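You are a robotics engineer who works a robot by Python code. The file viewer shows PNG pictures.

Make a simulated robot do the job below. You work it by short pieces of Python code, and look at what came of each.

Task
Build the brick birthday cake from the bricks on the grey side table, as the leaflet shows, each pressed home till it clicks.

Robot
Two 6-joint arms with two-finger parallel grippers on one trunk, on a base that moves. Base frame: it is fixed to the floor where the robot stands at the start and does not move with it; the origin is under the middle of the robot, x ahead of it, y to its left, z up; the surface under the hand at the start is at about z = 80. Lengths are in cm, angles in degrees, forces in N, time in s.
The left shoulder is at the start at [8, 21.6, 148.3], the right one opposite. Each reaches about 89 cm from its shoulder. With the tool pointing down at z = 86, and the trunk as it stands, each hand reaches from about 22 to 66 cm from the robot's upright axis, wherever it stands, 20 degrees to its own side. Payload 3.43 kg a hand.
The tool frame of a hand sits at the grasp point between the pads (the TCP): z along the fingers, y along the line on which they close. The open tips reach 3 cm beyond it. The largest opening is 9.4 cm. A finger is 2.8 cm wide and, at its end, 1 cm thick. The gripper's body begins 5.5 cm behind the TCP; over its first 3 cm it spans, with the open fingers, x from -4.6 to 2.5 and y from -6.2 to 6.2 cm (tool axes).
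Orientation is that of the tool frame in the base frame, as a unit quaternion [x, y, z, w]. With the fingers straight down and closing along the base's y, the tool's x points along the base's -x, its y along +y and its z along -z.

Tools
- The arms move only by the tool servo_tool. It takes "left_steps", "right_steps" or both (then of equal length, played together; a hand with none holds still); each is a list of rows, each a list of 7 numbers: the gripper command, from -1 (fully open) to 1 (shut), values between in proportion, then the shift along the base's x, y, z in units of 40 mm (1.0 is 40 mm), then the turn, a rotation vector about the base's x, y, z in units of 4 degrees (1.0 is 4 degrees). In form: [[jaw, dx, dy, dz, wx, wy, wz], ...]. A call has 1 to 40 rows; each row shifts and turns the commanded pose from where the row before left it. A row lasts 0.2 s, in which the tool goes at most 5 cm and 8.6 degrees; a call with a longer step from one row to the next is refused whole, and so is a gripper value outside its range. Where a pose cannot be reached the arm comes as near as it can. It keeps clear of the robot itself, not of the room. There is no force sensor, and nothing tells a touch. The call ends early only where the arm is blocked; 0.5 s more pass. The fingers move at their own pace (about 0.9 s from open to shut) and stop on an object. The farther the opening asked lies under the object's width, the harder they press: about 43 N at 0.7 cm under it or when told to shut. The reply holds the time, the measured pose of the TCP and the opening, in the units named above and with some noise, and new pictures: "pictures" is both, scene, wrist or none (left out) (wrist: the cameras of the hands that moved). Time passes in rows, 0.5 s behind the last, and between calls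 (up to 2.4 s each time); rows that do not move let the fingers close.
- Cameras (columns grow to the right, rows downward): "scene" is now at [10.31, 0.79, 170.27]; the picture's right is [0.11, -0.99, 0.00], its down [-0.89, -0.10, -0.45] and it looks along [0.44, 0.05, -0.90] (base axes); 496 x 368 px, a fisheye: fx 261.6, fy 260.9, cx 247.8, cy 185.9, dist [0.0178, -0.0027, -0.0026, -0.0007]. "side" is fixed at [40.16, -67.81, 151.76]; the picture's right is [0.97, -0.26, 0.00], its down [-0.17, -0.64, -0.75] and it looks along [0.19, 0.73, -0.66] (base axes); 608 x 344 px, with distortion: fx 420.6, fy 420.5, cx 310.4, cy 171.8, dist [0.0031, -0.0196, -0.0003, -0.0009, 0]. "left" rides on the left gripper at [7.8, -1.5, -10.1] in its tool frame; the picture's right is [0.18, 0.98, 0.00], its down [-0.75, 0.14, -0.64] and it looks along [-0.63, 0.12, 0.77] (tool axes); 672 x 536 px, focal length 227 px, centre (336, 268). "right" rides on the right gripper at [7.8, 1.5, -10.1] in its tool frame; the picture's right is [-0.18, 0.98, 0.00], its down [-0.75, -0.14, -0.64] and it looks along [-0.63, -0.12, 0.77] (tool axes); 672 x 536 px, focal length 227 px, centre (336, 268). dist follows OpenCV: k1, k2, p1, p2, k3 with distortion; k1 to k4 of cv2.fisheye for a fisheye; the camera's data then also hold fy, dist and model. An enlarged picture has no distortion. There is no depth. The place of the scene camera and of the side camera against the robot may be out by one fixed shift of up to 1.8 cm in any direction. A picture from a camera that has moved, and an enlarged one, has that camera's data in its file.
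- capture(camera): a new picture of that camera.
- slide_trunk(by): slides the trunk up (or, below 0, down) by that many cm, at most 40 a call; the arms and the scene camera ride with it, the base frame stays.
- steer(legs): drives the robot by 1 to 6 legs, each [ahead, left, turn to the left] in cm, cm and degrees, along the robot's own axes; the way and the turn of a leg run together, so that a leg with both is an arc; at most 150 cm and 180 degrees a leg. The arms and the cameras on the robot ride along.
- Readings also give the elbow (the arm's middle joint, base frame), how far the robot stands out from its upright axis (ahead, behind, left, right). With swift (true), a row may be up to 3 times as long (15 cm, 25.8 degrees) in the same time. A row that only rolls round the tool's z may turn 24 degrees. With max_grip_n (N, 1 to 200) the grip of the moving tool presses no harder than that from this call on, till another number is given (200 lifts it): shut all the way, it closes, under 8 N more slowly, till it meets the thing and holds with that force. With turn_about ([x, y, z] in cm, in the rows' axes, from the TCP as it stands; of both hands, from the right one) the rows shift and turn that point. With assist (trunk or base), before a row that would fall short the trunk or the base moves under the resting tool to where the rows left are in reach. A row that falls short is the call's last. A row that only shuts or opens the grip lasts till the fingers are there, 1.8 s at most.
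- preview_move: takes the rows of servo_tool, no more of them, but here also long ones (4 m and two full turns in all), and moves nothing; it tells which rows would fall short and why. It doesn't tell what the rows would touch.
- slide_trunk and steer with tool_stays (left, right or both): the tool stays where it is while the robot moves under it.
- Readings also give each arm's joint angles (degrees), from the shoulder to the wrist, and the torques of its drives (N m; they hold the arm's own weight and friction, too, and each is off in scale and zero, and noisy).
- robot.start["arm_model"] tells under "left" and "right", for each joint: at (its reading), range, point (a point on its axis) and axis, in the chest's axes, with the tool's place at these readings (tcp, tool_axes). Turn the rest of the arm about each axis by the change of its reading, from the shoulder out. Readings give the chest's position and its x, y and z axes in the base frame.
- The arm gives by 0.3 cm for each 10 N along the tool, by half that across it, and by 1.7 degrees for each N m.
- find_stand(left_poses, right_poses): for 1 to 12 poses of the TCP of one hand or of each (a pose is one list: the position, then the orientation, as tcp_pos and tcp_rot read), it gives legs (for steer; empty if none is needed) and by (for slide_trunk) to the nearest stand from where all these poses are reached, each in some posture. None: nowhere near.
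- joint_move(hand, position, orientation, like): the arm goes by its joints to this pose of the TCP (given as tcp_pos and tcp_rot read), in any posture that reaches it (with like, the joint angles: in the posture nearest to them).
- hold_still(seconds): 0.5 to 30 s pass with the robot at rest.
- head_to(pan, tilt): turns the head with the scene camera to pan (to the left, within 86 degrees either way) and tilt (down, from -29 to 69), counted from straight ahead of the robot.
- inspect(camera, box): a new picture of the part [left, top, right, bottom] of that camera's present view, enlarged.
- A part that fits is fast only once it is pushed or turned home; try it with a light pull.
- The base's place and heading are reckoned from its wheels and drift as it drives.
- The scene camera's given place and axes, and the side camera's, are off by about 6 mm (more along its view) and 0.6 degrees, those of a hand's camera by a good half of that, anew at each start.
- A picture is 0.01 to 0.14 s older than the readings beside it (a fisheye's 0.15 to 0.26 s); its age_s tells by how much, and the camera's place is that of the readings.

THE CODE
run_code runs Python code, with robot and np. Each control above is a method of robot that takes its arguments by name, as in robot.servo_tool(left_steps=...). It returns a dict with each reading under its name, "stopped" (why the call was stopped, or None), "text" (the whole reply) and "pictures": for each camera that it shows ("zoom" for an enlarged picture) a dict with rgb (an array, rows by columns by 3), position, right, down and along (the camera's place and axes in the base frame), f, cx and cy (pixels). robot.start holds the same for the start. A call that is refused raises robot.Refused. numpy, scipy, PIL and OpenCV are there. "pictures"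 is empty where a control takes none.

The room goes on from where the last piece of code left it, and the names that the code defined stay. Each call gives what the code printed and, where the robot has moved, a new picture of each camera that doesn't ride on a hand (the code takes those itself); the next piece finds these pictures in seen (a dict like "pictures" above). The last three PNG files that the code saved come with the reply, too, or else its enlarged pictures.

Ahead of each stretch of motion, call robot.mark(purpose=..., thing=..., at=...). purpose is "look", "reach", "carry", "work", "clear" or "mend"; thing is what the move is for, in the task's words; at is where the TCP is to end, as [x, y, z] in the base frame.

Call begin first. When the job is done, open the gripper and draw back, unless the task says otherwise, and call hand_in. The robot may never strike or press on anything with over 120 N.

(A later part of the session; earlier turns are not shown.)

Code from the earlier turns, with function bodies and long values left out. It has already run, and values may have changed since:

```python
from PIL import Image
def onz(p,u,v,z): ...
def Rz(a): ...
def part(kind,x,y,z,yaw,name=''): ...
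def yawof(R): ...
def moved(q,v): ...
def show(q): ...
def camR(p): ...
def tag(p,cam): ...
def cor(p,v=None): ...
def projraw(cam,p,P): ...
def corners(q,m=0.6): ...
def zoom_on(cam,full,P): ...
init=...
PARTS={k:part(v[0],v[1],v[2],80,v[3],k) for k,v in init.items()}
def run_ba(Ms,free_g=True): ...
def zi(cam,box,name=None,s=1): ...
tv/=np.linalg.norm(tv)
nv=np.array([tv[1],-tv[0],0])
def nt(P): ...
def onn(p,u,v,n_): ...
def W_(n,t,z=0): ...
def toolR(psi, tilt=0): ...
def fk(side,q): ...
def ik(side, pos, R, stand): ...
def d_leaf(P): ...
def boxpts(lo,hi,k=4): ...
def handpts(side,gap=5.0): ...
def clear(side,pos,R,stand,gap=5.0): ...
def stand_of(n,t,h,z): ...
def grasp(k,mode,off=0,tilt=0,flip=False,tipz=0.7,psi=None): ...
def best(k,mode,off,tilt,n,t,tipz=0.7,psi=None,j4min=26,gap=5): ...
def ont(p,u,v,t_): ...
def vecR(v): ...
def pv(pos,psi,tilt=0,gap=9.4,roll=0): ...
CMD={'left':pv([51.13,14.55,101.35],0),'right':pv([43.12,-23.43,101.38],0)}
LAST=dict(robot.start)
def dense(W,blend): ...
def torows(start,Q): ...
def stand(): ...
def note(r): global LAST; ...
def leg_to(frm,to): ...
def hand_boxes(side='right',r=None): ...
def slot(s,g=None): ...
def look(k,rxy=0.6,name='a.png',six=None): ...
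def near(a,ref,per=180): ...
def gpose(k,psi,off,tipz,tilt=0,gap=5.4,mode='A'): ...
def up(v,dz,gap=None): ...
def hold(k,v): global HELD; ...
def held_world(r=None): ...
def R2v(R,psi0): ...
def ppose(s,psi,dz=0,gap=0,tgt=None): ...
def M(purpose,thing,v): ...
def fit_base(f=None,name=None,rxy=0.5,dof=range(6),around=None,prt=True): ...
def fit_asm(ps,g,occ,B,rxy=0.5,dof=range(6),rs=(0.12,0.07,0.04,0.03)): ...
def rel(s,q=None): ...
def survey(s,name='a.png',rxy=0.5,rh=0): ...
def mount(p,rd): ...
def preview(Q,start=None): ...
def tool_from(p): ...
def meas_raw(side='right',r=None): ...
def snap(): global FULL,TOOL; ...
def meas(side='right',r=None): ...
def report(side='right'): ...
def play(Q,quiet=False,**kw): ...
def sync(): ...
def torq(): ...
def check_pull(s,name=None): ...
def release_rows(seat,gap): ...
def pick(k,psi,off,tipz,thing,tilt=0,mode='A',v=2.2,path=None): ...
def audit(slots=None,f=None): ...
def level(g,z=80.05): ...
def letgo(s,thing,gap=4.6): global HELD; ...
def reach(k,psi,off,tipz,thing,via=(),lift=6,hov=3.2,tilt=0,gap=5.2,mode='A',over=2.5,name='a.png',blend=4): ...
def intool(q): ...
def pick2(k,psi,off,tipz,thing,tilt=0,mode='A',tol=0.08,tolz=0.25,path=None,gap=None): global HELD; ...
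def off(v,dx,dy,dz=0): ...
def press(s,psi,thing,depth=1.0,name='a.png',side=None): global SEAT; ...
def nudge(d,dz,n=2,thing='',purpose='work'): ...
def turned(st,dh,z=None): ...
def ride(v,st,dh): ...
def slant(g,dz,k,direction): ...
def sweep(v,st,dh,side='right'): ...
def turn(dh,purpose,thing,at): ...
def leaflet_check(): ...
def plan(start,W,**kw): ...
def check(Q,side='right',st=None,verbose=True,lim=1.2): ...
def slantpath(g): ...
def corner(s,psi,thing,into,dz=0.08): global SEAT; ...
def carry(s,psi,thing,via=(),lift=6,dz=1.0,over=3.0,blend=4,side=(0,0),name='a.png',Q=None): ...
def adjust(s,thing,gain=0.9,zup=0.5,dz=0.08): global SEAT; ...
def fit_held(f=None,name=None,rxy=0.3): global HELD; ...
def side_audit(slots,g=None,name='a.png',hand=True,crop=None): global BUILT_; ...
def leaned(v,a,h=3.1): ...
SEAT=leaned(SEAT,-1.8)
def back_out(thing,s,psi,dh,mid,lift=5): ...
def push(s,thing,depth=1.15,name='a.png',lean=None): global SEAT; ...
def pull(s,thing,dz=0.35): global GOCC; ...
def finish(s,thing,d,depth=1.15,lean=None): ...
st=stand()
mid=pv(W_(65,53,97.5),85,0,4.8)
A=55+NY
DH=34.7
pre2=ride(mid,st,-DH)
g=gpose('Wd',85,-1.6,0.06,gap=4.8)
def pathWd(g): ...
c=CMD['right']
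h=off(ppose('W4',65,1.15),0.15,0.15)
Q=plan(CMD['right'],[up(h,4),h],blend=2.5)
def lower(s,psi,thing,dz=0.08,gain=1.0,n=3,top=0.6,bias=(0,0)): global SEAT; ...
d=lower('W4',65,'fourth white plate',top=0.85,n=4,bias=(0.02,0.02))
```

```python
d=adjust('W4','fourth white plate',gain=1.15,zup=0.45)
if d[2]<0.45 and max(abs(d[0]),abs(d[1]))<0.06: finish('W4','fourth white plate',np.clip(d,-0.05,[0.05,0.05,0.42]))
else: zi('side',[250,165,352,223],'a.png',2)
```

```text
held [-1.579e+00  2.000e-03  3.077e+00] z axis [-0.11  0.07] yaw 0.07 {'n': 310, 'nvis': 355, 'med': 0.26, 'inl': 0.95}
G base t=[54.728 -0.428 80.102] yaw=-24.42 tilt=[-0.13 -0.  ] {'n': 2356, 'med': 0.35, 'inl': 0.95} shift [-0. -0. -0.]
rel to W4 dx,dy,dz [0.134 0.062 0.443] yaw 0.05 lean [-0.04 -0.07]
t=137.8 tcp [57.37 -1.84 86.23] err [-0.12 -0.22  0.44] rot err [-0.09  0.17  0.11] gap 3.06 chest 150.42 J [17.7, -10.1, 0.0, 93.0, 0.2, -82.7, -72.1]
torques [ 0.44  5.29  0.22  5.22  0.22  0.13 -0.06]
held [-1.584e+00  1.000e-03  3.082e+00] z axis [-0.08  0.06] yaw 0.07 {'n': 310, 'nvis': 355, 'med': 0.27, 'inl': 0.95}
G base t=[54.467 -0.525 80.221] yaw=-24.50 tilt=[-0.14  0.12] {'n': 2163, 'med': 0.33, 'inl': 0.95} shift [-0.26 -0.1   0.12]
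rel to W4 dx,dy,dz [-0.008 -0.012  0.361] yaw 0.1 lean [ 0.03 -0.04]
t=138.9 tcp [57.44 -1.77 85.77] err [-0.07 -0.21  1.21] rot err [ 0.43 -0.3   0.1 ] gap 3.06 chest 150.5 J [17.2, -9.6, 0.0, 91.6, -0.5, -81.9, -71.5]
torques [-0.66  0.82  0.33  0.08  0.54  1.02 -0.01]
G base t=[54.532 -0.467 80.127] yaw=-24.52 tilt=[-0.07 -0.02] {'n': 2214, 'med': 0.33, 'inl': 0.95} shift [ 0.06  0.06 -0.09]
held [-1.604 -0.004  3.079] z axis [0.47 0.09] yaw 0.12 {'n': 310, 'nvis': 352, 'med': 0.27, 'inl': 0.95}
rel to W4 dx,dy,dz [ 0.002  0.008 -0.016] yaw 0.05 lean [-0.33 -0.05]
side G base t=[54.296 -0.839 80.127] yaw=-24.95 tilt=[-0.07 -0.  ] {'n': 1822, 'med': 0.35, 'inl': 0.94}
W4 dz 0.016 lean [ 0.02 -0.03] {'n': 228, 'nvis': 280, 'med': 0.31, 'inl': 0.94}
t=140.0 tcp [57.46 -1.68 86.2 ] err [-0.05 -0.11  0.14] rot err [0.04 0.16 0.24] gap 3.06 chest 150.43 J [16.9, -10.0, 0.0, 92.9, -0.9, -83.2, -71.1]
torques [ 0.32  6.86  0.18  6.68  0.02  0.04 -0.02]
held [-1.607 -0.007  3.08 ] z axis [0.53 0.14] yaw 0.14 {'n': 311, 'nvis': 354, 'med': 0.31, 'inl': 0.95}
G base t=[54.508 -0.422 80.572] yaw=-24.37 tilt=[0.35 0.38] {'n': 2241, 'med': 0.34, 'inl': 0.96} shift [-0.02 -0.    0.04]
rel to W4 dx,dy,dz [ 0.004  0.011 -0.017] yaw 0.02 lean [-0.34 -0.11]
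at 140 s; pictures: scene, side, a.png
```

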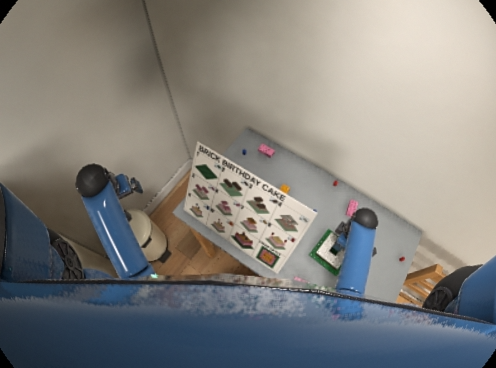

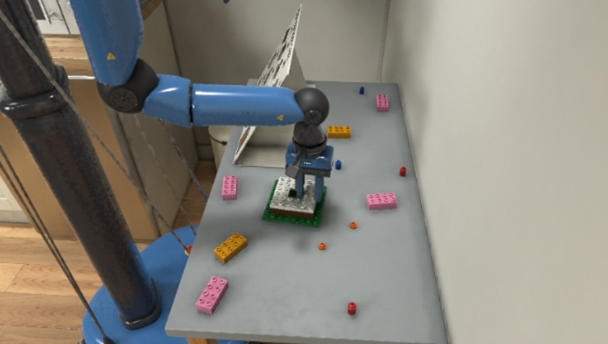

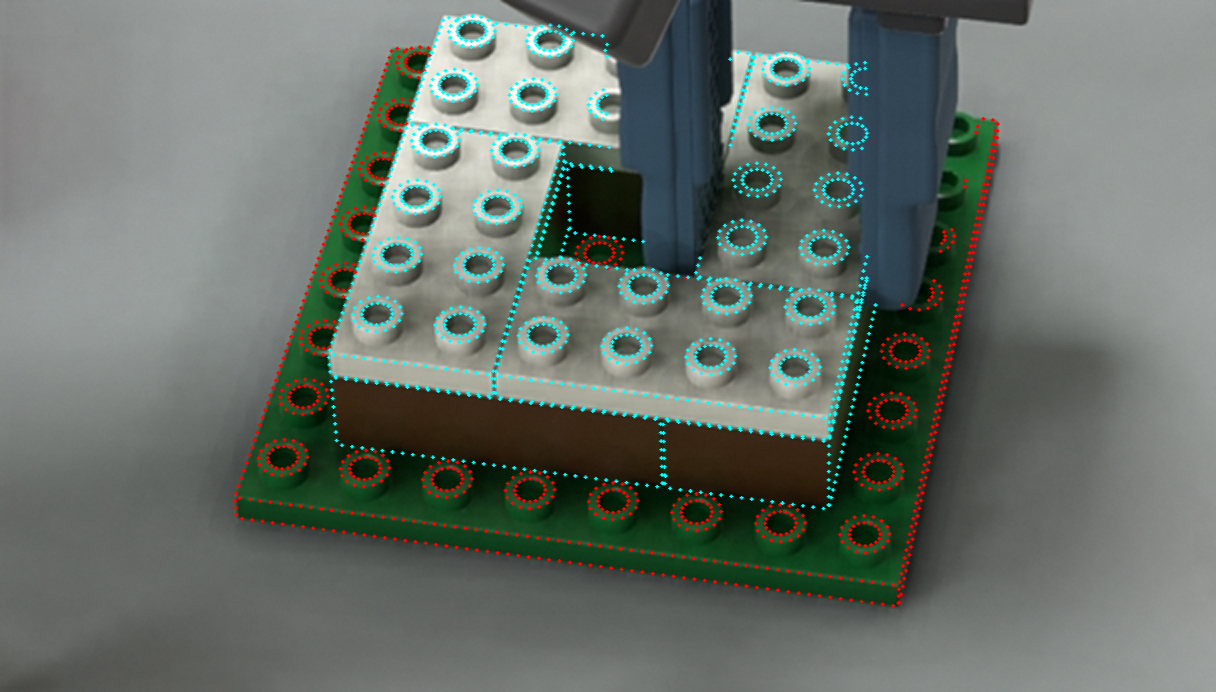

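```python
PARTS['G']=dict(PARTS['G'],t=np.array([54.53,-0.46,80.05]),R=Rz(-24.48))
# bring the loose parts into the robot's present frame: side-camera fit, then the plate's offset
def remap(keys,gs):
    gr=PARTS['G']; dR=Rz(yawof(gr['R'])-yawof(gs['R']))
    for k in keys:
        q=P0[k]; PARTS[k]=dict(q,t=np.r_[(gr['t']+dR@(q['t']-gs['t']))[:2],80.05],R=dR@q['R'])
P0={k:dict(v) for k,v in Q.items()} if isinstance(Q,dict) else None
P0={k:part(init[k][0],x,y,80.05,a,k) for k,(x,y,a) in dict(Pa=(33.562,-20.521,55.59),Pb=(40.141,7.745,80.37),Pc=(73.359,-5.776,-8.78),Pd=(89.451,33.239,71.04),Oa=(38.186,-10.312,34.59),Ob=(72.162,22.405,-16.19),Ra=(57.772,-29.971,0),Rb=(82.427,2.43,0),La=(67.668,8.98,0),Lb=(86.126,41.918,0),Da=(64.865,-10.586,0),Db=(56.677,-14.342,0)).items()}
remap(P0,part('base',54.31,-0.80,80.05,-24.97))
def elbow_r(v,st):
    k=ik('right',v[:3],vecR(v),st); return None if k is None else float(np.hypot(*(k['E'][:2]-np.array(st[:2]))))
st=stand()
for o in (-1.6,0):
    g=gpose('Pd',71,o,0.9,gap=4.8)
    for dh in range(38,54,2):
        c=clear('right',g[:3],vecR(g),turned(st,dh),4.8)
        if c: print('Pd',o,dh,round(c['j4']),round(c['j1']),round(c['arm'],1),round(c['wall'],1))
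for nm,s2 in [('now',st),('back',stand_of(0,8,18,150.4)),('back2',stand_of(-2,10,18,150.4)),('back3',stand_of(0,10,14,150.4))]:
    out=[]
    for k,psi,o,mode in [('Pa',56,1.6,'A'),('Pa',56,-1.6,'A'),('Pb',80,0,'A'),('Oa',35,0,'A'),('Oa',-55,0,'L'),('Ra',0,0,'A')]:
        g=gpose(k,psi,o,0.9,mode=mode); r=[elbow_r(up(g,z),s2) for z in(0,6)]; out.append('%s%+.0f %s'%(k,o,'/'.join('%.1f'%x if x else 'X' for x in r)))
    for s in ('P1','P2','P3','P4','O1','O2'):
        v=pv(slot(s)['t']+[0,0,3.9],0); c=clear('right',v[:3],vecR(v),s2); out.append('%s %s'%(s,'%.1f j4 %.0f'%(elbow_r(up(v,4),s2),c['j4']) if c else 'X'))
    print(nm,' | '.join(out))
```

```text
now Pa+2 14.6/13.3 | Pa-2 16.8/15.6 | Pb+0 27.9/29.0 | Oa+0 8.7/7.1 | Oa+0 8.7/7.1 | Ra+0 35.5/33.7 | P1 20.2 j4 102 | P2 20.6 j4 96 | P3 18.3 j4 102 | P4 21.3 j4 96 | O1 19.6 j4 105 | O2 20.4 j4 101
back Pa+2 20.7/20.3 | Pa-2 19.6/19.1 | Pb+0 22.1/22.1 | Oa+0 22.6/22.5 | Oa+0 22.6/22.5 | Ra+0 43.1/38.5 | P1 26.4 j4 62 | P2 29.7 j4 54 | P3 26.4 j4 68 | P4 29.8 j4 47 | O1 26.8 j4 67 | O2 28.8 j4 60
back2 Pa+2 21.0/20.4 | Pa-2 20.2/19.5 | Pb+0 22.6/22.5 | Oa+0 22.7/22.4 | Oa+0 22.7/22.4 | Ra+0 X/41.2 | P1 27.3 j4 61 | P2 31.0 j4 51 | P3 27.4 j4 66 | P4 31.0 j4 44 | O1 27.8 j4 66 | O2 29.9 j4 58
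back3 Pa+2 21.2/20.7 | Pa-2 20.3/19.8 | Pb+0 21.9/22.0 | Oa+0 22.8/22.6 | Oa+0 22.8/22.6 | Ra+0 X/39.5 | P1 26.1 j4 61 | P2 29.7 j4 52 | P3 26.3 j4 67 | P4 29.6 j4 45 | O1 26.7 j4 66 | O2 28.6 j4 59
at 140 s; pictures: none, as the robot has not moved
```

```python
for tilt in (10,14,18):
    g=gpose('Pd',-19,0,1.0,tilt,gap=8.0,mode='L'); out=[]
    for dh in range(30,50,2):
        cs=[clear('right',up(g,z)[:3],vecR(g),turned(st,dh),8.0) for z in(0,3,8)]
        if cs[0]: out.append('%d j4 %.0f %s w%.1f'%(dh,cs[0]['j4'],'/'.join('%.1f'%c['arm'] for c in cs),cs[0]['wall']))
    print('Pd',tilt,' | '.join(out[:5]))
for tilt in (10,14,18):
  for psi in (10,30):
    g=gpose('Lb',psi,0,0.9,tilt,gap=4); out=[]
    for dh in range(30,56,2):
        cs=[clear('right',up(g,z)[:3],vecR(g),turned(st,dh),4) for z in(0,3,8)]
        if cs[0]: out.append('%d j4 %.0f %s h%.1f'%(dh,cs[0]['j4'],'/'.join('%.1f'%c['arm'] for c in cs),cs[0]['hand']))
    print('Lb',tilt,psi,' | '.join(out[:4]))
```

```text
Pd 10 44 j4 19 7.6/5.1/4.5 w3.9 | 46 j4 26 6.4/4.6/4.2 w3.9 | 48 j4 30 5.6/4.2/3.9 w3.9
Pd 14 42 j4 25 5.9/4.2/4.0 w4.6 | 44 j4 30 5.0/3.8/3.7 w4.6 | 46 j4 33 4.3/3.4/3.4 w4.6 | 48 j4 36 3.7/3.0/3.2 w4.6
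Pd 18 38 j4 17 6.3/4.0/3.9 w5.4 | 40 j4 26 4.8/3.5/3.6 w5.4 | 42 j4 31 4.0/3.1/3.3 w5.4 | 44 j4 35 3.3/2.7/3.0 w5.4 | 46 j4 37 2.8/2.3/2.8 w5.4
Lb 10 10 44 j4 18 5.4/3.8/4.2 h6.3 | 46 j4 26 4.3/3.4/3.9 h6.3 | 48 j4 31 3.5/3.0/3.6 h6.3 | 50 j4 35 3.0/2.6/3.3 h6.3
Lb 10 30 44 j4 23 5.1/3.8/4.1 h7.9 | 46 j4 29 4.2/3.4/3.8 h7.9 | 48 j4 33 3.6/3.0/3.5 h7.9 | 50 j4 36 3.0/2.7/3.3 h7.9
Lb 14 10 40 j4 17 4.7/3.3/3.9 h5.4 | 42 j4 26 3.5/2.8/3.6 h5.4 | 44 j4 31 2.8/2.4/3.3 h5.4 | 46 j4 35 2.2/2.1/3.0 h5.4
Lb 14 30 40 j4 24 4.3/3.3/3.7 h7.2 | 42 j4 30 3.4/2.8/3.4 h7.2 | 44 j4 34 2.8/2.5/3.2 h7.2 | 46 j4 37 2.3/2.1/2.9 h7.2
Lb 18 10 38 j4 23 3.0/2.3/3.3 h4.6 | 40 j4 30 2.2/1.9/3.0 h4.6 | 42 j4 34 1.6/1.6/2.8 h4.6 | 44 j4 38 1.1/1.2/2.5 h4.6
Lb 18 30 36 j4 23 3.8/2.8/3.4 h6.5 | 38 j4 29 2.9/2.3/3.1 h6.5 | 40 j4 34 2.2/2.0/2.9 h6.5 | 42 j4 37 1.7/1.6/2.6 h6.5
at 140 s; pictures: none, as the robot has not moved
```

```python
pm=zi('side',[0,0,180,102],'a.png',2); cm=cor(pm)
Image.fromarray(np.asarray(robot.capture(camera='left')['pictures']['left']['rgb'])).save('b.png')
lp,lR=meas_raw('left')
for dh in (0,34,44,48):
    p=np.array([st[0],st[1],0])+Rz(dh)@(lp+3*lR[:,2]-np.array([st[0],st[1],0])); print(dh,nt(p))
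```

```text
0 [ 21.9  77.5 105.3]
34 [ -9.4  75.4 105.3]
44 [-17.8  71.3 105.3]
48 [-21.   69.3 105.3]
at 140 s; pictures: a.png, b.png
```

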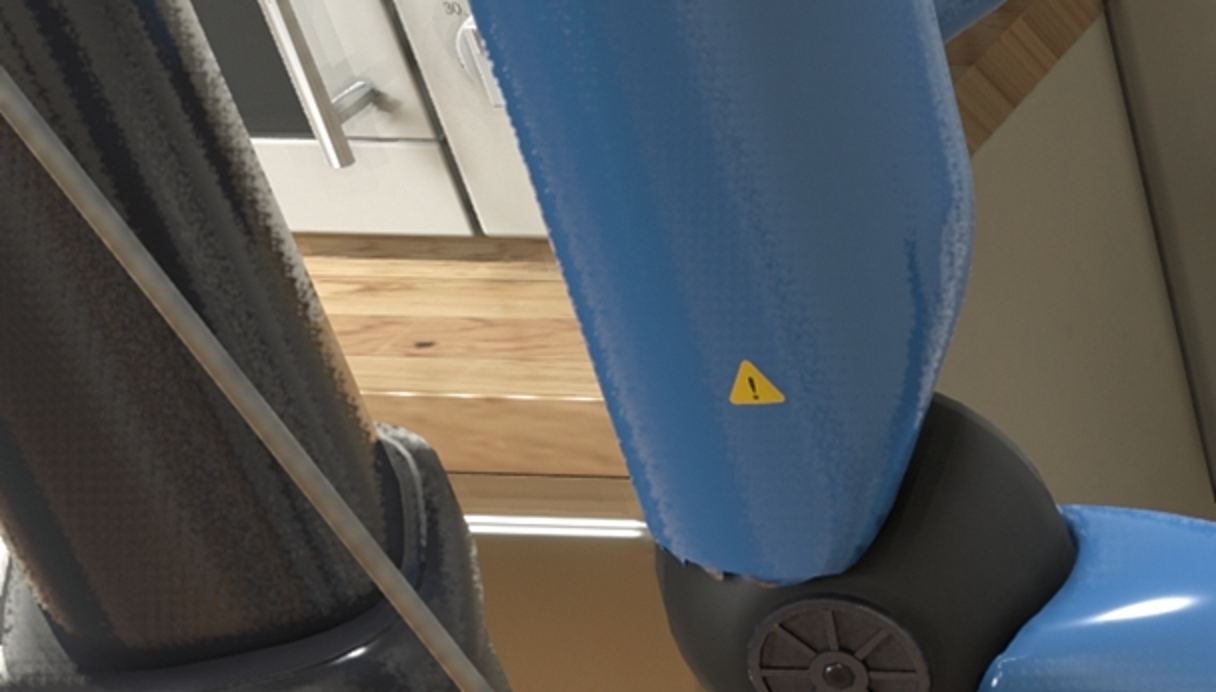

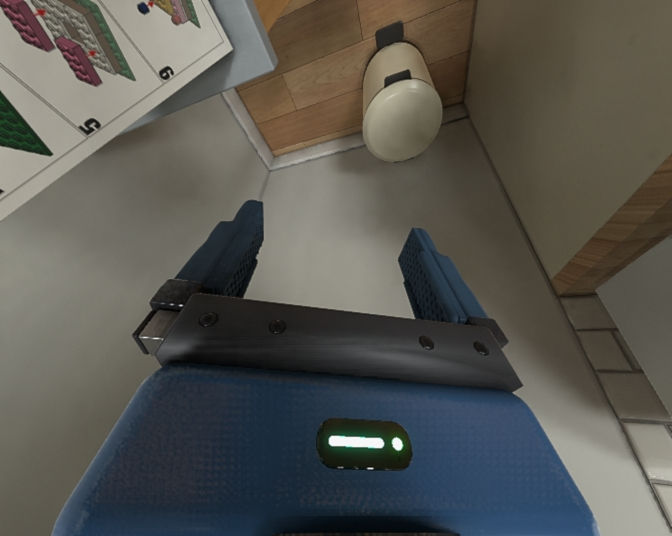

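```python
print('counter front',nt(onz(cm,480/2,397/2,90.6)),'microwave foot',[nt(onz(cm,u/2,v/2,z)) for u,v in [(480,236),(300,232)] for z in (90.6,92)])
print('handle end',[nt(ont(cm,345/2,165/2,t_)) for t_ in (74,76,78,80)],'knob',[nt(ont(cm,490/2,80/2,t_)) for t_ in (78,80)])
H=handpts('left',9.4)@lR.T+lp; c0=np.array([st[0],st[1],0])
for dh in (34,38,42,44,46):
    P=(H-c0)@Rz(dh).T+c0; n_=P@nv;t_=P@tv; m=n_<-15
    print(dh,'n',n_.min().round(1),n_.max().round(1),'t max',t_.max().round(1),'t max over n<-15',t_[m].max().round(1) if m.any() else None,'zmin',P[:,2].min().round(1))
```

```text
counter front [-22.2  64.9  90.6] microwave foot [array([-30.8,  82.4,  90.6]), array([-28.7,  79.2,  92. ]), array([-40.3,  82.4,  90.6]), array([-38. ,  79.2,  92. ])]
handle end [array([-30.5,  74. ,  97.7]), array([-31.9,  76. ,  96.8]), array([-33.3,  78. ,  96. ]), array([-34.7,  80. ,  95.2])] knob [array([-24.4,  78. , 100.3]), array([-25.7,  80. ,  99.5])]
34 n -15.5 -2.6 t max 77.4 t max over n<-15 76.0 zmin 104.8
38 n -19.0 -5.7 t max 76.3 t max over n<-15 74.9 zmin 104.8
42 n -22.3 -8.7 t max 75.0 t max over n<-15 73.7 zmin 104.8
44 n -24.0 -10.2 t max 74.3 t max over n<-15 73.4 zmin 104.8
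46 n -25.5 -11.3 t max 73.5 t max over n<-15 72.5 zmin 104.8
at 140 s; pictures: none, as the robot has not moved
```

```python
DH=44; g=gpose('Pd',-19,0,1.0,14,gap=8.0,mode='L'); mid=pv(W_(68,54,98),g[3],14,8.0); pre2=ride(mid,st,-DH); print(nt(pre2[:3]),pre2[3]); o=sweep(pre2,st,DH); assert min(o.values())>2
check(plan(mid,[up(g,7),up(g,3)],blend=3,v=3),st=turned(st,DH))
c=up(SEAT,0,4.6); Q=plan(c,[up(c,5),pre2],blend=4); check(Q); print(preview(Q))
letgo('W4','fourth white plate',gap=4.6); c=CMD['right']
M('reach','first pink brick',g); play(plan(c,[up(c,5),pre2],blend=4),quiet=True)
side_audit(['W3']); side_audit(['W4'],name='b.png')
turn(DH,'reach','first pink brick',g)
look('Pd',rxy=0.9,name=None); g=gpose('Pd',-19,0,1.0,14,gap=8.0,mode='L'); sync()
Q=plan(CMD['right'],[up(g,7),up(g,3)],blend=3,v=3); check(Q); check([g])
M('reach','first pink brick',g); play(Q); look('Pd',name='a.png');
```

```text
[71.7  5.5 98. ] -62.47000000000003
sweep {'arm': 2.7, 'hand': 5.2, 'wall': 2.5}
13 rows {'arm': 2.6, 'hand': 5.6, 'wall': 4.6, 'j4': 45.4, 'j1max': 31.0, 'j4max': 91.0, 'j6max': 90.0, 'rollmax': 43.0}
39 rows {'arm': 9.7, 'hand': 8.9, 'wall': 4.3, 'j4': 93.2, 'j1max': 32.0, 'j4max': 102.0, 'j6max': 93.0, 'rollmax': 71.0}
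every row is in reach
side G base t=[54.321 -0.684 80.05 ] yaw=-24.94 tilt=[-0.09 -0.14] {'n': 2161, 'med': 0.35, 'inl': 0.98}
W3 dz 0.028 lean [0.15 0.2 ] {'n': 333, 'nvis': 340, 'med': 0.26, 'inl': 1.0}
side G base t=[54.317 -0.69  80.05 ] yaw=-24.90 tilt=[-0.01 -0.03] {'n': 2156, 'med': 0.36, 'inl': 0.98}
W4 dz 0.025 lean [ 0.17 -0.05] {'n': 343, 'nvis': 344, 'med': 0.26, 'inl': 0.99}
t=147.5 tcp [81.27 30.59 98.04] err [ 0.08 -0.28  0.04] rot err [-0.03  0.05  0.4 ] gap 7.96 chest 150.39 J [31.6, 8.1, 0.0, 93.4, -9.3, -90.9, 40.8]
stand [ 17.12  20.87  56.03 150.39] [ 9.8 25.2  0. ] 74.2 None
Pd brick t=[89.244 34.311 80.179] yaw=72.00 tilt=[0. 0.] {'n': 421, 'nvis': 424, 'med': 0.23, 'inl': 0.99} shift [-0.13  0.43  0.13]
13 rows {'arm': 2.6, 'hand': 5.3, 'wall': 4.9, 'j4': 46.4, 'j1max': 32.0, 'j4max': 91.0, 'j6max': 90.0, 'rollmax': 43.0}
1 rows {'arm': 4.6, 'hand': 10.9, 'wall': 4.9, 'j4': 31.5, 'j1max': 31.0, 'j4max': 32.0, 'j6max': 54.0, 'rollmax': 43.0}
t=149.3 tcp [88.45 34.57 87.09] err [-0.1   0.03 -0.  ] rot err [-0.08  0.17 -0.  ] gap 7.96 chest 150.54 J [30.9, 26.8, 0.0, 45.8, -10.7, -62.9, 47.2]
Pd brick t=[89.174 34.474 80.248] yaw=72.04 tilt=[0. 0.] {'n': 385, 'nvis': 389, 'med': 0.24, 'inl': 0.96} shift [-0.07  0.16  0.07]
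at 149 s; pictures: scene, side, b.png, a.png
```

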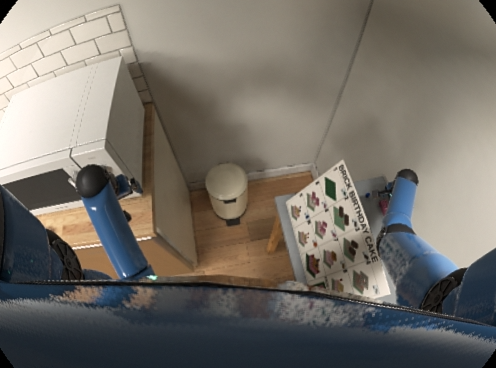

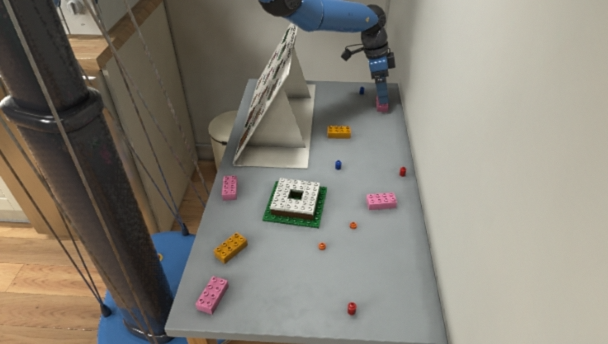

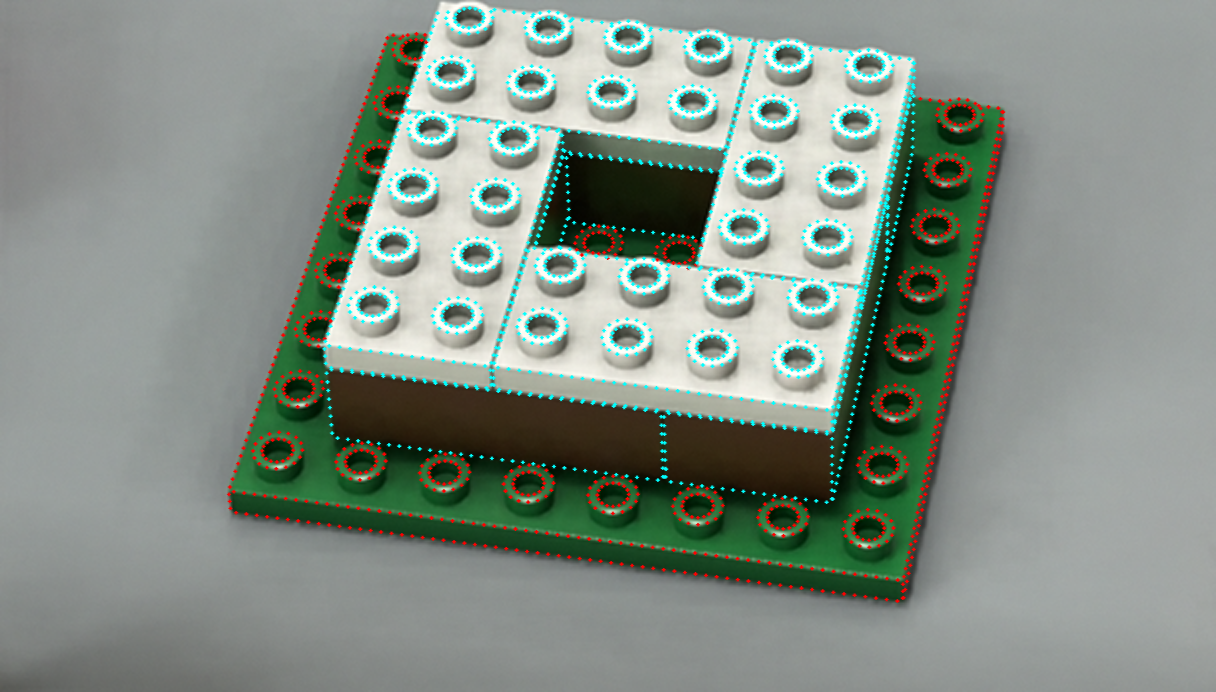

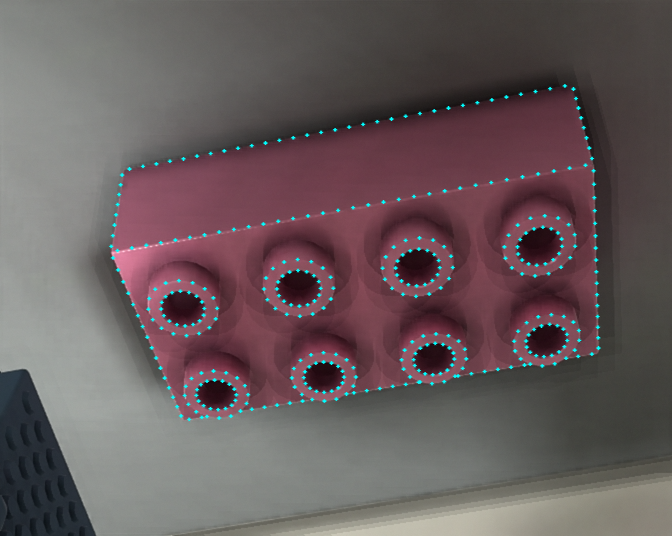

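```python
pick2('Pd',-18,0.25,1.05,'first pink brick',tilt=14,mode='L',tol=0.3,tolz=0.2)
assert 5.9<LAST['right_finger_gap']<6.5
c=CMD['right']; back_out('first pink brick','P2',-25,-44.2,pv(W_(68,54,98),c[3],14,0),lift=7); leaflet_check()
h=ppose('P2',-25,1.15); Q=plan(CMD['right'],[up(h,4),h],blend=2.5)
d=carry('P2',-25,'first pink brick',Q=Q,name='b.png')
```

```text
7 rows {'arm': 3.8, 'hand': 11.1, 'wall': 4.8, 'j4': 30.0, 'j1max': 31.0, 'j4max': 44.0, 'j6max': 62.0, 'rollmax': 43.0}
t=150.7 tcp [88.7  34.95 84.08] err [-0.02  0.33 -0.13] rot err [ 0.13 -0.12  0.03] gap 7.96 chest 150.54 J [30.8, 33.0, 0.0, 29.0, -12.2, -52.1, 49.9]
Pd brick t=[89.099 34.628 80.037] yaw=72.01 tilt=[0. 0.] {'n': 373, 'nvis': 385, 'med': 0.26, 'inl': 0.98} shift [-0.07  0.15 -0.21]
left to go (tool axes) [ 0.015 -0.181  0.078]
t=152.1 tcp [88.7  34.92 84.07] err [-0.02  0.3  -0.14] rot err [ 0.08 -0.05  0.02] gap 6.24 chest 150.54 J [30.8, 33.0, 0.0, 29.0, -12.2, -52.2, 49.9]
held [0.517 0.006 4.031] z axis [-13.98  -0.09] yaw 0.14 {'n': 328, 'nvis': 351, 'med': 0.22, 'inl': 0.91}
15 rows {'arm': 2.7, 'hand': 5.2, 'wall': 4.8, 'j4': 36.4, 'j1max': 32.0, 'j4max': 93.0, 'j6max': 91.0, 'rollmax': 43.0}
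sweep {'arm': 2.8, 'hand': 5.2, 'wall': 2.5}
t=156.4 tcp [ 70.01 -17.28  97.92] err [ 0.13  0.16 -0.08] rot err [ 0.   -0.22  0.03] gap 6.24 chest 150.33 J [32.4, 8.2, 0.0, 93.2, -9.3, -90.6, 40.7]
stand [ 17.27  20.58  11.95 150.33] [10.  24.9  0. ] 30.1 None
leaflet shift px [(0, 0, 0.99), (7, 6, 0.13), (0, 0, 0.82)]
17 rows {'arm': 10.1, 'hand': 8.8, 'wall': 6.2, 'j4': 95.5, 'j1max': 32.0, 'j4max': 111.0, 'j6max': 91.0, 'rollmax': 40.0}
t=159.2 tcp [56.56 -2.72 88.47] err [0.22 0.32 0.03] rot err [-0.23 -0.01 -0.15] gap 6.24 chest 150.52 J [17.0, -19.6, 0.0, 103.9, -5.3, -71.1, 20.6]
held [ 5.030e-01 -3.000e-03  4.054e+00] z axis [-14.08   0.09] yaw 0.18 {'n': 337, 'nvis': 351, 'med': 0.3, 'inl': 0.92}
G base t=[54.52  -0.462 80.099] yaw=-24.56 tilt=[-0.09  0.03] {'n': 2987, 'med': 0.34, 'inl': 0.96} shift [-0.01 -0.    0.05]
rel to P2 dx,dy,dz [0.11 0.37 1.11] yaw -0.17 lean [0.09 0.39]
at 159 s; pictures: scene, side, a.png, b.png
```

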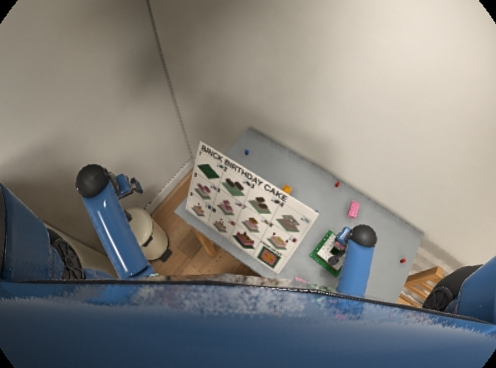

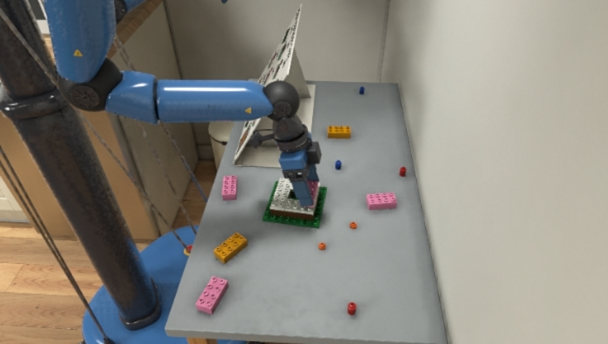

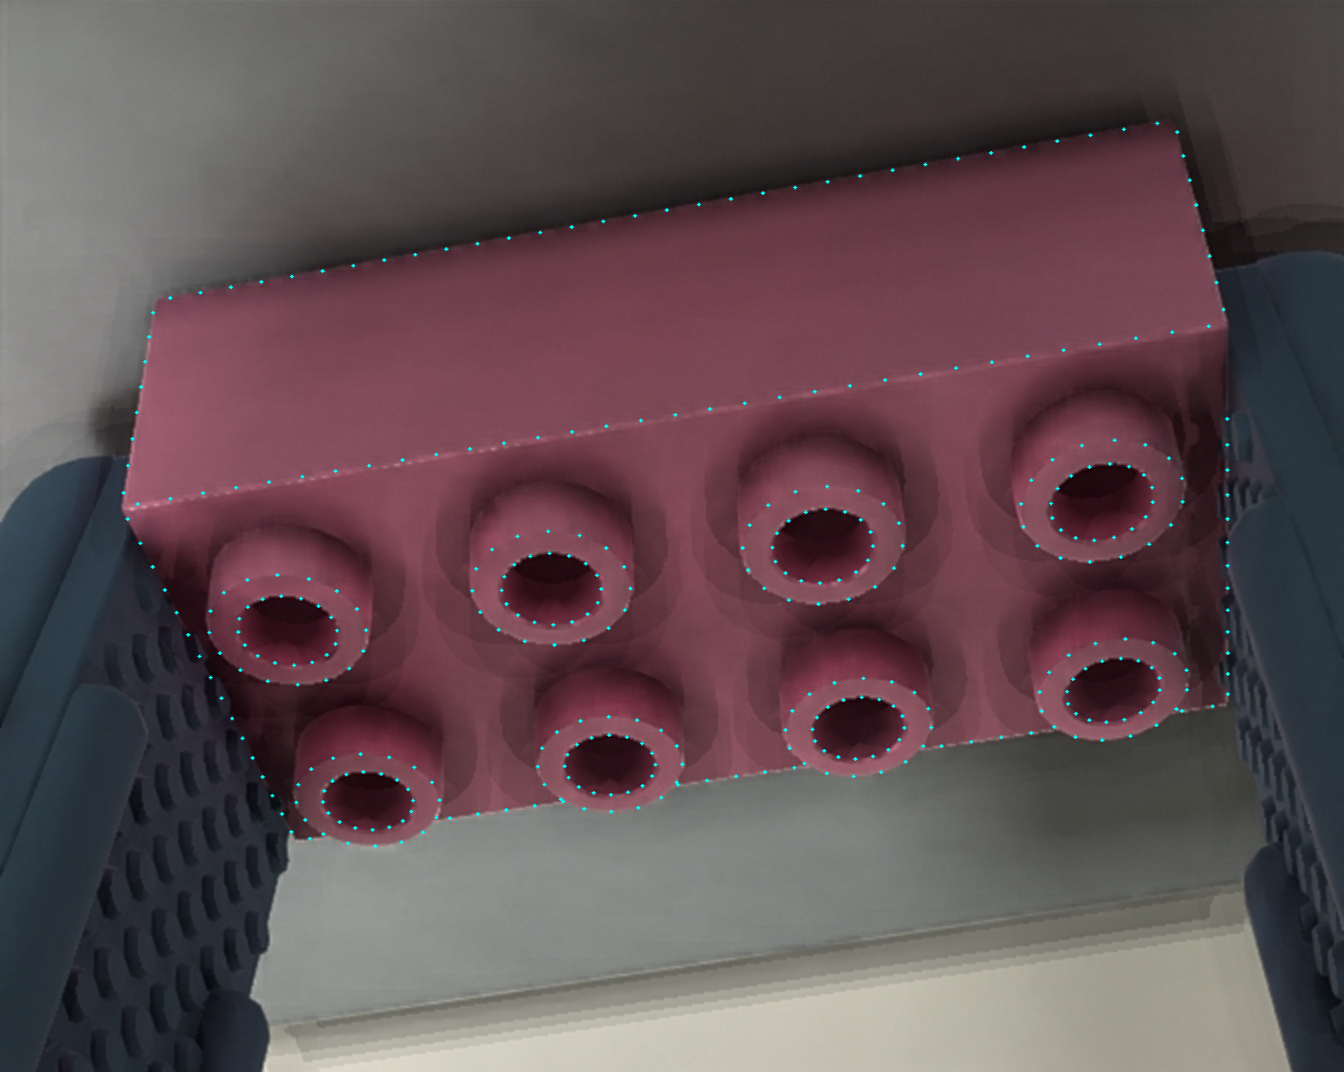

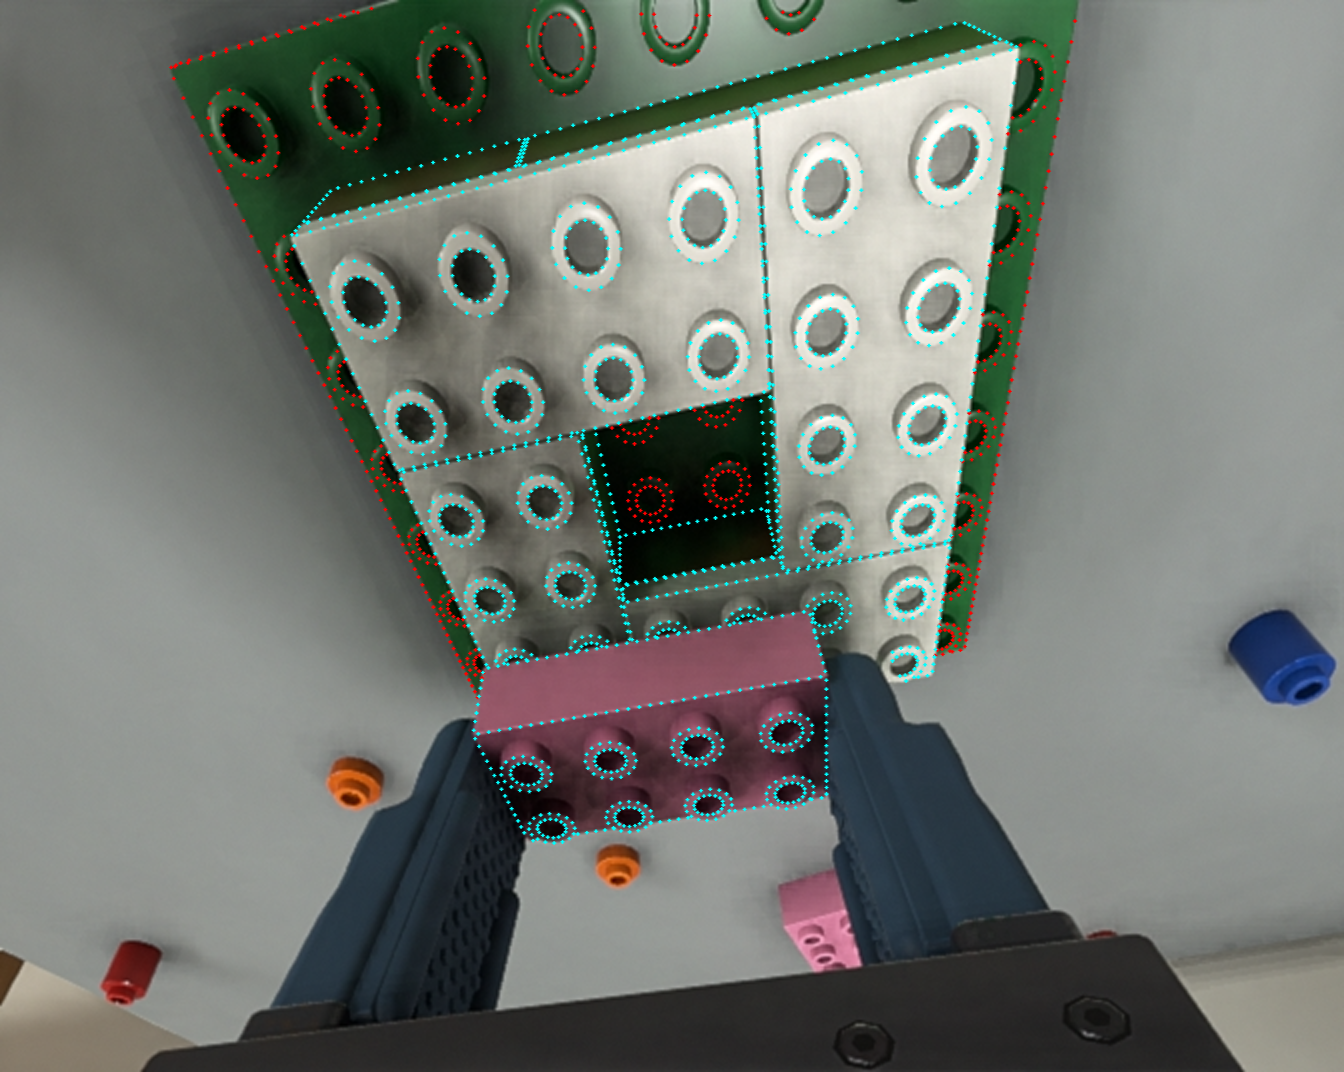

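```python
d=lower('P2',-25,'first pink brick',top=0.8,n=3); finish('P2','first pink brick',d,lean=0);
```

```text
t=160.5 tcp [56.12 -3.13 87.76] err [-0.17 -0.09  0.32] rot err [ 0.02 -0.2   0.35] gap 6.24 chest 150.49 J [18.7, -20.0, 0.0, 102.7, -4.4, -68.9, 18.5]
torques [ 0.41  1.61 -0.01  4.43  0.36 -0.01  0.  ]
held [ 5.060e-01 -3.000e-03  4.048e+00] z axis [-14.05   0.09] yaw 0.18 {'n': 342, 'nvis': 353, 'med': 0.29, 'inl': 0.91}
G base t=[54.484 -0.501 80.113] yaw=-24.50 tilt=[0.01 0.06] {'n': 2839, 'med': 0.34, 'inl': 0.95} shift [-0.04 -0.04  0.01]
rel to P2 dx,dy,dz [-0.099 -0.1    0.4  ] yaw 0.29 lean [-0.28 -0.16]
-- adjust
held [ 5.070e-01 -2.000e-03  4.048e+00] z axis [-14.06   0.08] yaw 0.17 {'n': 343, 'nvis': 353, 'med': 0.3, 'inl': 0.91}
G base t=[54.484 -0.501 80.112] yaw=-24.50 tilt=[0.01 0.05] {'n': 2855, 'med': 0.35, 'inl': 0.96} shift [ 0. -0. -0.]
rel to P2 dx,dy,dz [-0.1   -0.099  0.4  ] yaw 0.31 lean [-0.28 -0.17]
t=161.5 tcp [56.25 -3.11 87.7 ] err [-0.16 -0.12  0.26] rot err [-0.01 -0.15  0.18] gap 6.24 chest 150.49 J [18.2, -19.8, 0.0, 102.5, -4.6, -68.9, 19.4]
torques [-0.72  1.8   0.19  4.33  0.19  0.2   0.04]
held [ 5.080e-01 -3.000e-03  4.046e+00] z axis [-14.04   0.09] yaw 0.19 {'n': 342, 'nvis': 353, 'med': 0.28, 'inl': 0.9}
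G base t=[54.484 -0.53  80.124] yaw=-24.73 tilt=[-0.02  0.14] {'n': 2853, 'med': 0.32, 'inl': 0.96} shift [-0.   -0.03  0.01]
rel to P2 dx,dy,dz [ 0.005 -0.004  0.321] yaw 0.04 lean [-0.2  -0.19]
t=162.6 tcp [56.2  -3.14 87.37] err [-0.21 -0.15  1.16] rot err [-0.11 -0.24  0.15] gap 6.24 chest 150.52 J [18.3, -19.4, 0.0, 101.3, -4.8, -68.1, 19.4]
torques [ 0.03 -2.03  0.26 -1.61  0.63 -0.41  0.01]
G base t=[54.428 -0.555 80.135] yaw=-24.75 tilt=[ 0.09 -0.01] {'n': 2818, 'med': 0.33, 'inl': 0.96} shift [-0.06 -0.02  0.01]
held [ 5.090e-01 -3.000e-03  4.045e+00] z axis [-14.06   0.08] yaw 0.17 {'n': 344, 'nvis': 353, 'med': 0.29, 'inl': 0.89}
rel to P2 dx,dy,dz [ 0.011 -0.004 -0.004] yaw 0.04 lean [-0.47 -0.05]
side G base t=[54.292 -0.721 80.135] yaw=-25.15 tilt=[-0.02 -0.03] {'n': 1612, 'med': 0.33, 'inl': 0.94}
P2 dz 0.024 lean [-0.47  0.25] {'n': 124, 'nvis': 131, 'med': 0.26, 'inl': 0.95}
t=163.7 tcp [56.28 -3.12 87.55] err [-0.12 -0.13 -0.15] rot err [0.19 0.   0.16] gap 6.24 chest 150.55 J [18.4, -19.7, 0.0, 102.4, -4.5, -69.0, 19.3]
torques [ 0.07  3.91  0.22  7.18 -0.05  0.39  0.  ]
held [ 5.100e-01 -1.000e-03  4.042e+00] z axis [-14.05   0.07] yaw 0.17 {'n': 338, 'nvis': 351, 'med': 0.29, 'inl': 0.89}
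G base t=[54.497 -0.502 80.331] yaw=-24.73 tilt=[ 0.12 -0.18] {'n': 2814, 'med': 0.33, 'inl': 0.95} shift [-0.02  0.01  0.02]
rel to P2 dx,dy,dz [ 0.008 -0.003 -0.006] yaw 0.05 lean [-0.23 -0.09]
at 164 s; pictures: scene, side, a.png
```

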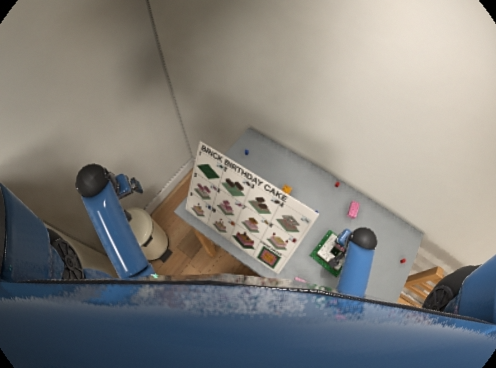

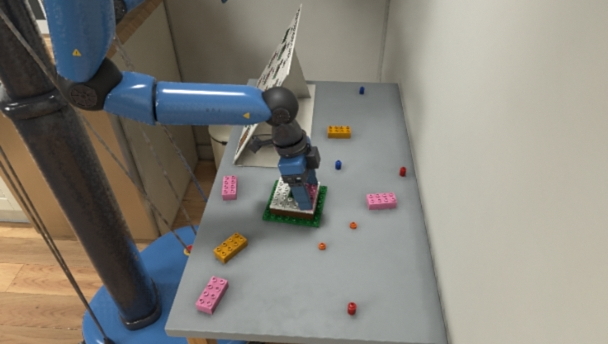

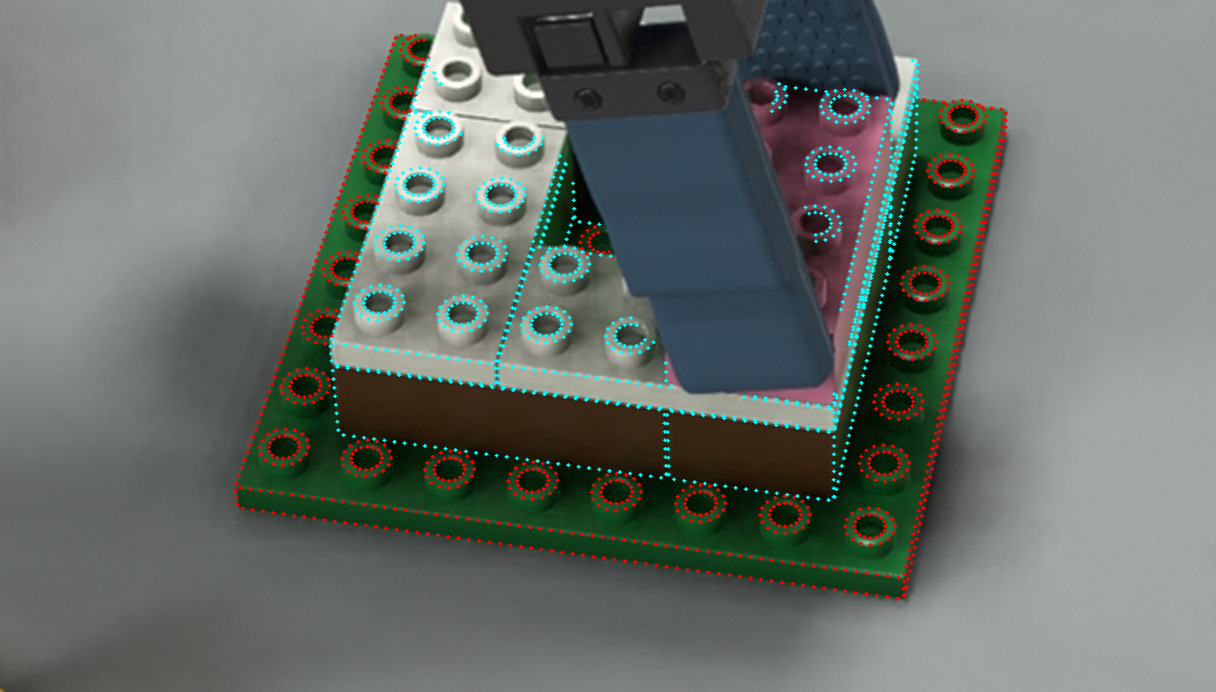

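```python
PARTS['G']=dict(PARTS['G'],t=np.array([54.48,-0.52,80.05]),R=Rz(-24.7))
g=gpose('Pb',80,0,0.9,gap=5.2); h=up(g,3); c=up(SEAT,0,7.6); via=[pv(W_(47,19,90.5),35,2,5.2)]
Q=plan(c,[up(c,3.2),*via,up(h,2.5),h],blend=3); check(Q); tx=preview(Q); print(tx)
if 'every row' in tx:
    letgo('P2','first pink brick',gap=7.6)
    reach('Pb',80,0,0.9,'second pink brick',via=via,lift=3.2,hov=3,blend=3,name=None)
    pick2('Pb',80,0,0.9,'second pink brick',tol=0.4,tolz=0.25)
```

```text
33 rows {'arm': 6.7, 'hand': 4.3, 'wall': 23.5, 'j4': 104.1, 'j1max': 19.0, 'j4max': 115.0, 'j6max': 85.0, 'rollmax': 50.0}
every row is in reach
33 rows {'arm': 6.7, 'hand': 4.3, 'wall': 23.5, 'j4': 104.1, 'j1max': 19.0, 'j4max': 115.0, 'j6max': 85.0, 'rollmax': 50.0}
t=168.6 tcp [40.2   7.91 86.92] err [-0.08 -0.06 -0.03] rot err [-0.25  0.2   0.23] gap 5.24 chest 150.56 J [-18.7, -34.3, 0.0, 110.6, 0.0, -76.6, -50.4]
Pb brick t=[40.132  7.909 80.102] yaw=80.74 tilt=[0. 0.] {'n': 379, 'nvis': 389, 'med': 0.29, 'inl': 0.98} shift [-0.16 -0.05  0.05]
7 rows {'arm': 7.7, 'hand': 4.3, 'wall': 40.4, 'j4': 104.1, 'j1max': 19.0, 'j4max': 109.0, 'j6max': 76.0, 'rollmax': 50.0}
t=169.9 tcp [40.06  8.01 84.05] err [-0.07  0.1   0.05] rot err [ 0.3  -0.02  0.04] gap 5.24 chest 150.56 J [-19.2, -32.9, 0.0, 104.4, 0.3, -71.3, -49.6]
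Pb brick t=[40.18   7.912 80.138] yaw=80.80 tilt=[0. 0.] {'n': 414, 'nvis': 419, 'med': 0.3, 'inl': 0.98} shift [0.05 0.   0.04]
left to go (tool axes) [ 0.079 -0.132  0.011]
t=170.8 tcp [40.01  7.99 84.07] err [-0.12  0.08  0.06] rot err [0.29 0.   0.04] gap 3.02 chest 150.56 J [-19.3, -33.0, 0.0, 104.4, 0.3, -71.3, -49.5]
held [0.069 0.007 3.85 ] z axis [-0.47  0.05] yaw -0.12 {'n': 329, 'nvis': 340, 'med': 0.28, 'inl': 0.97}
at 171 s; pictures: scene, side, a.png
```

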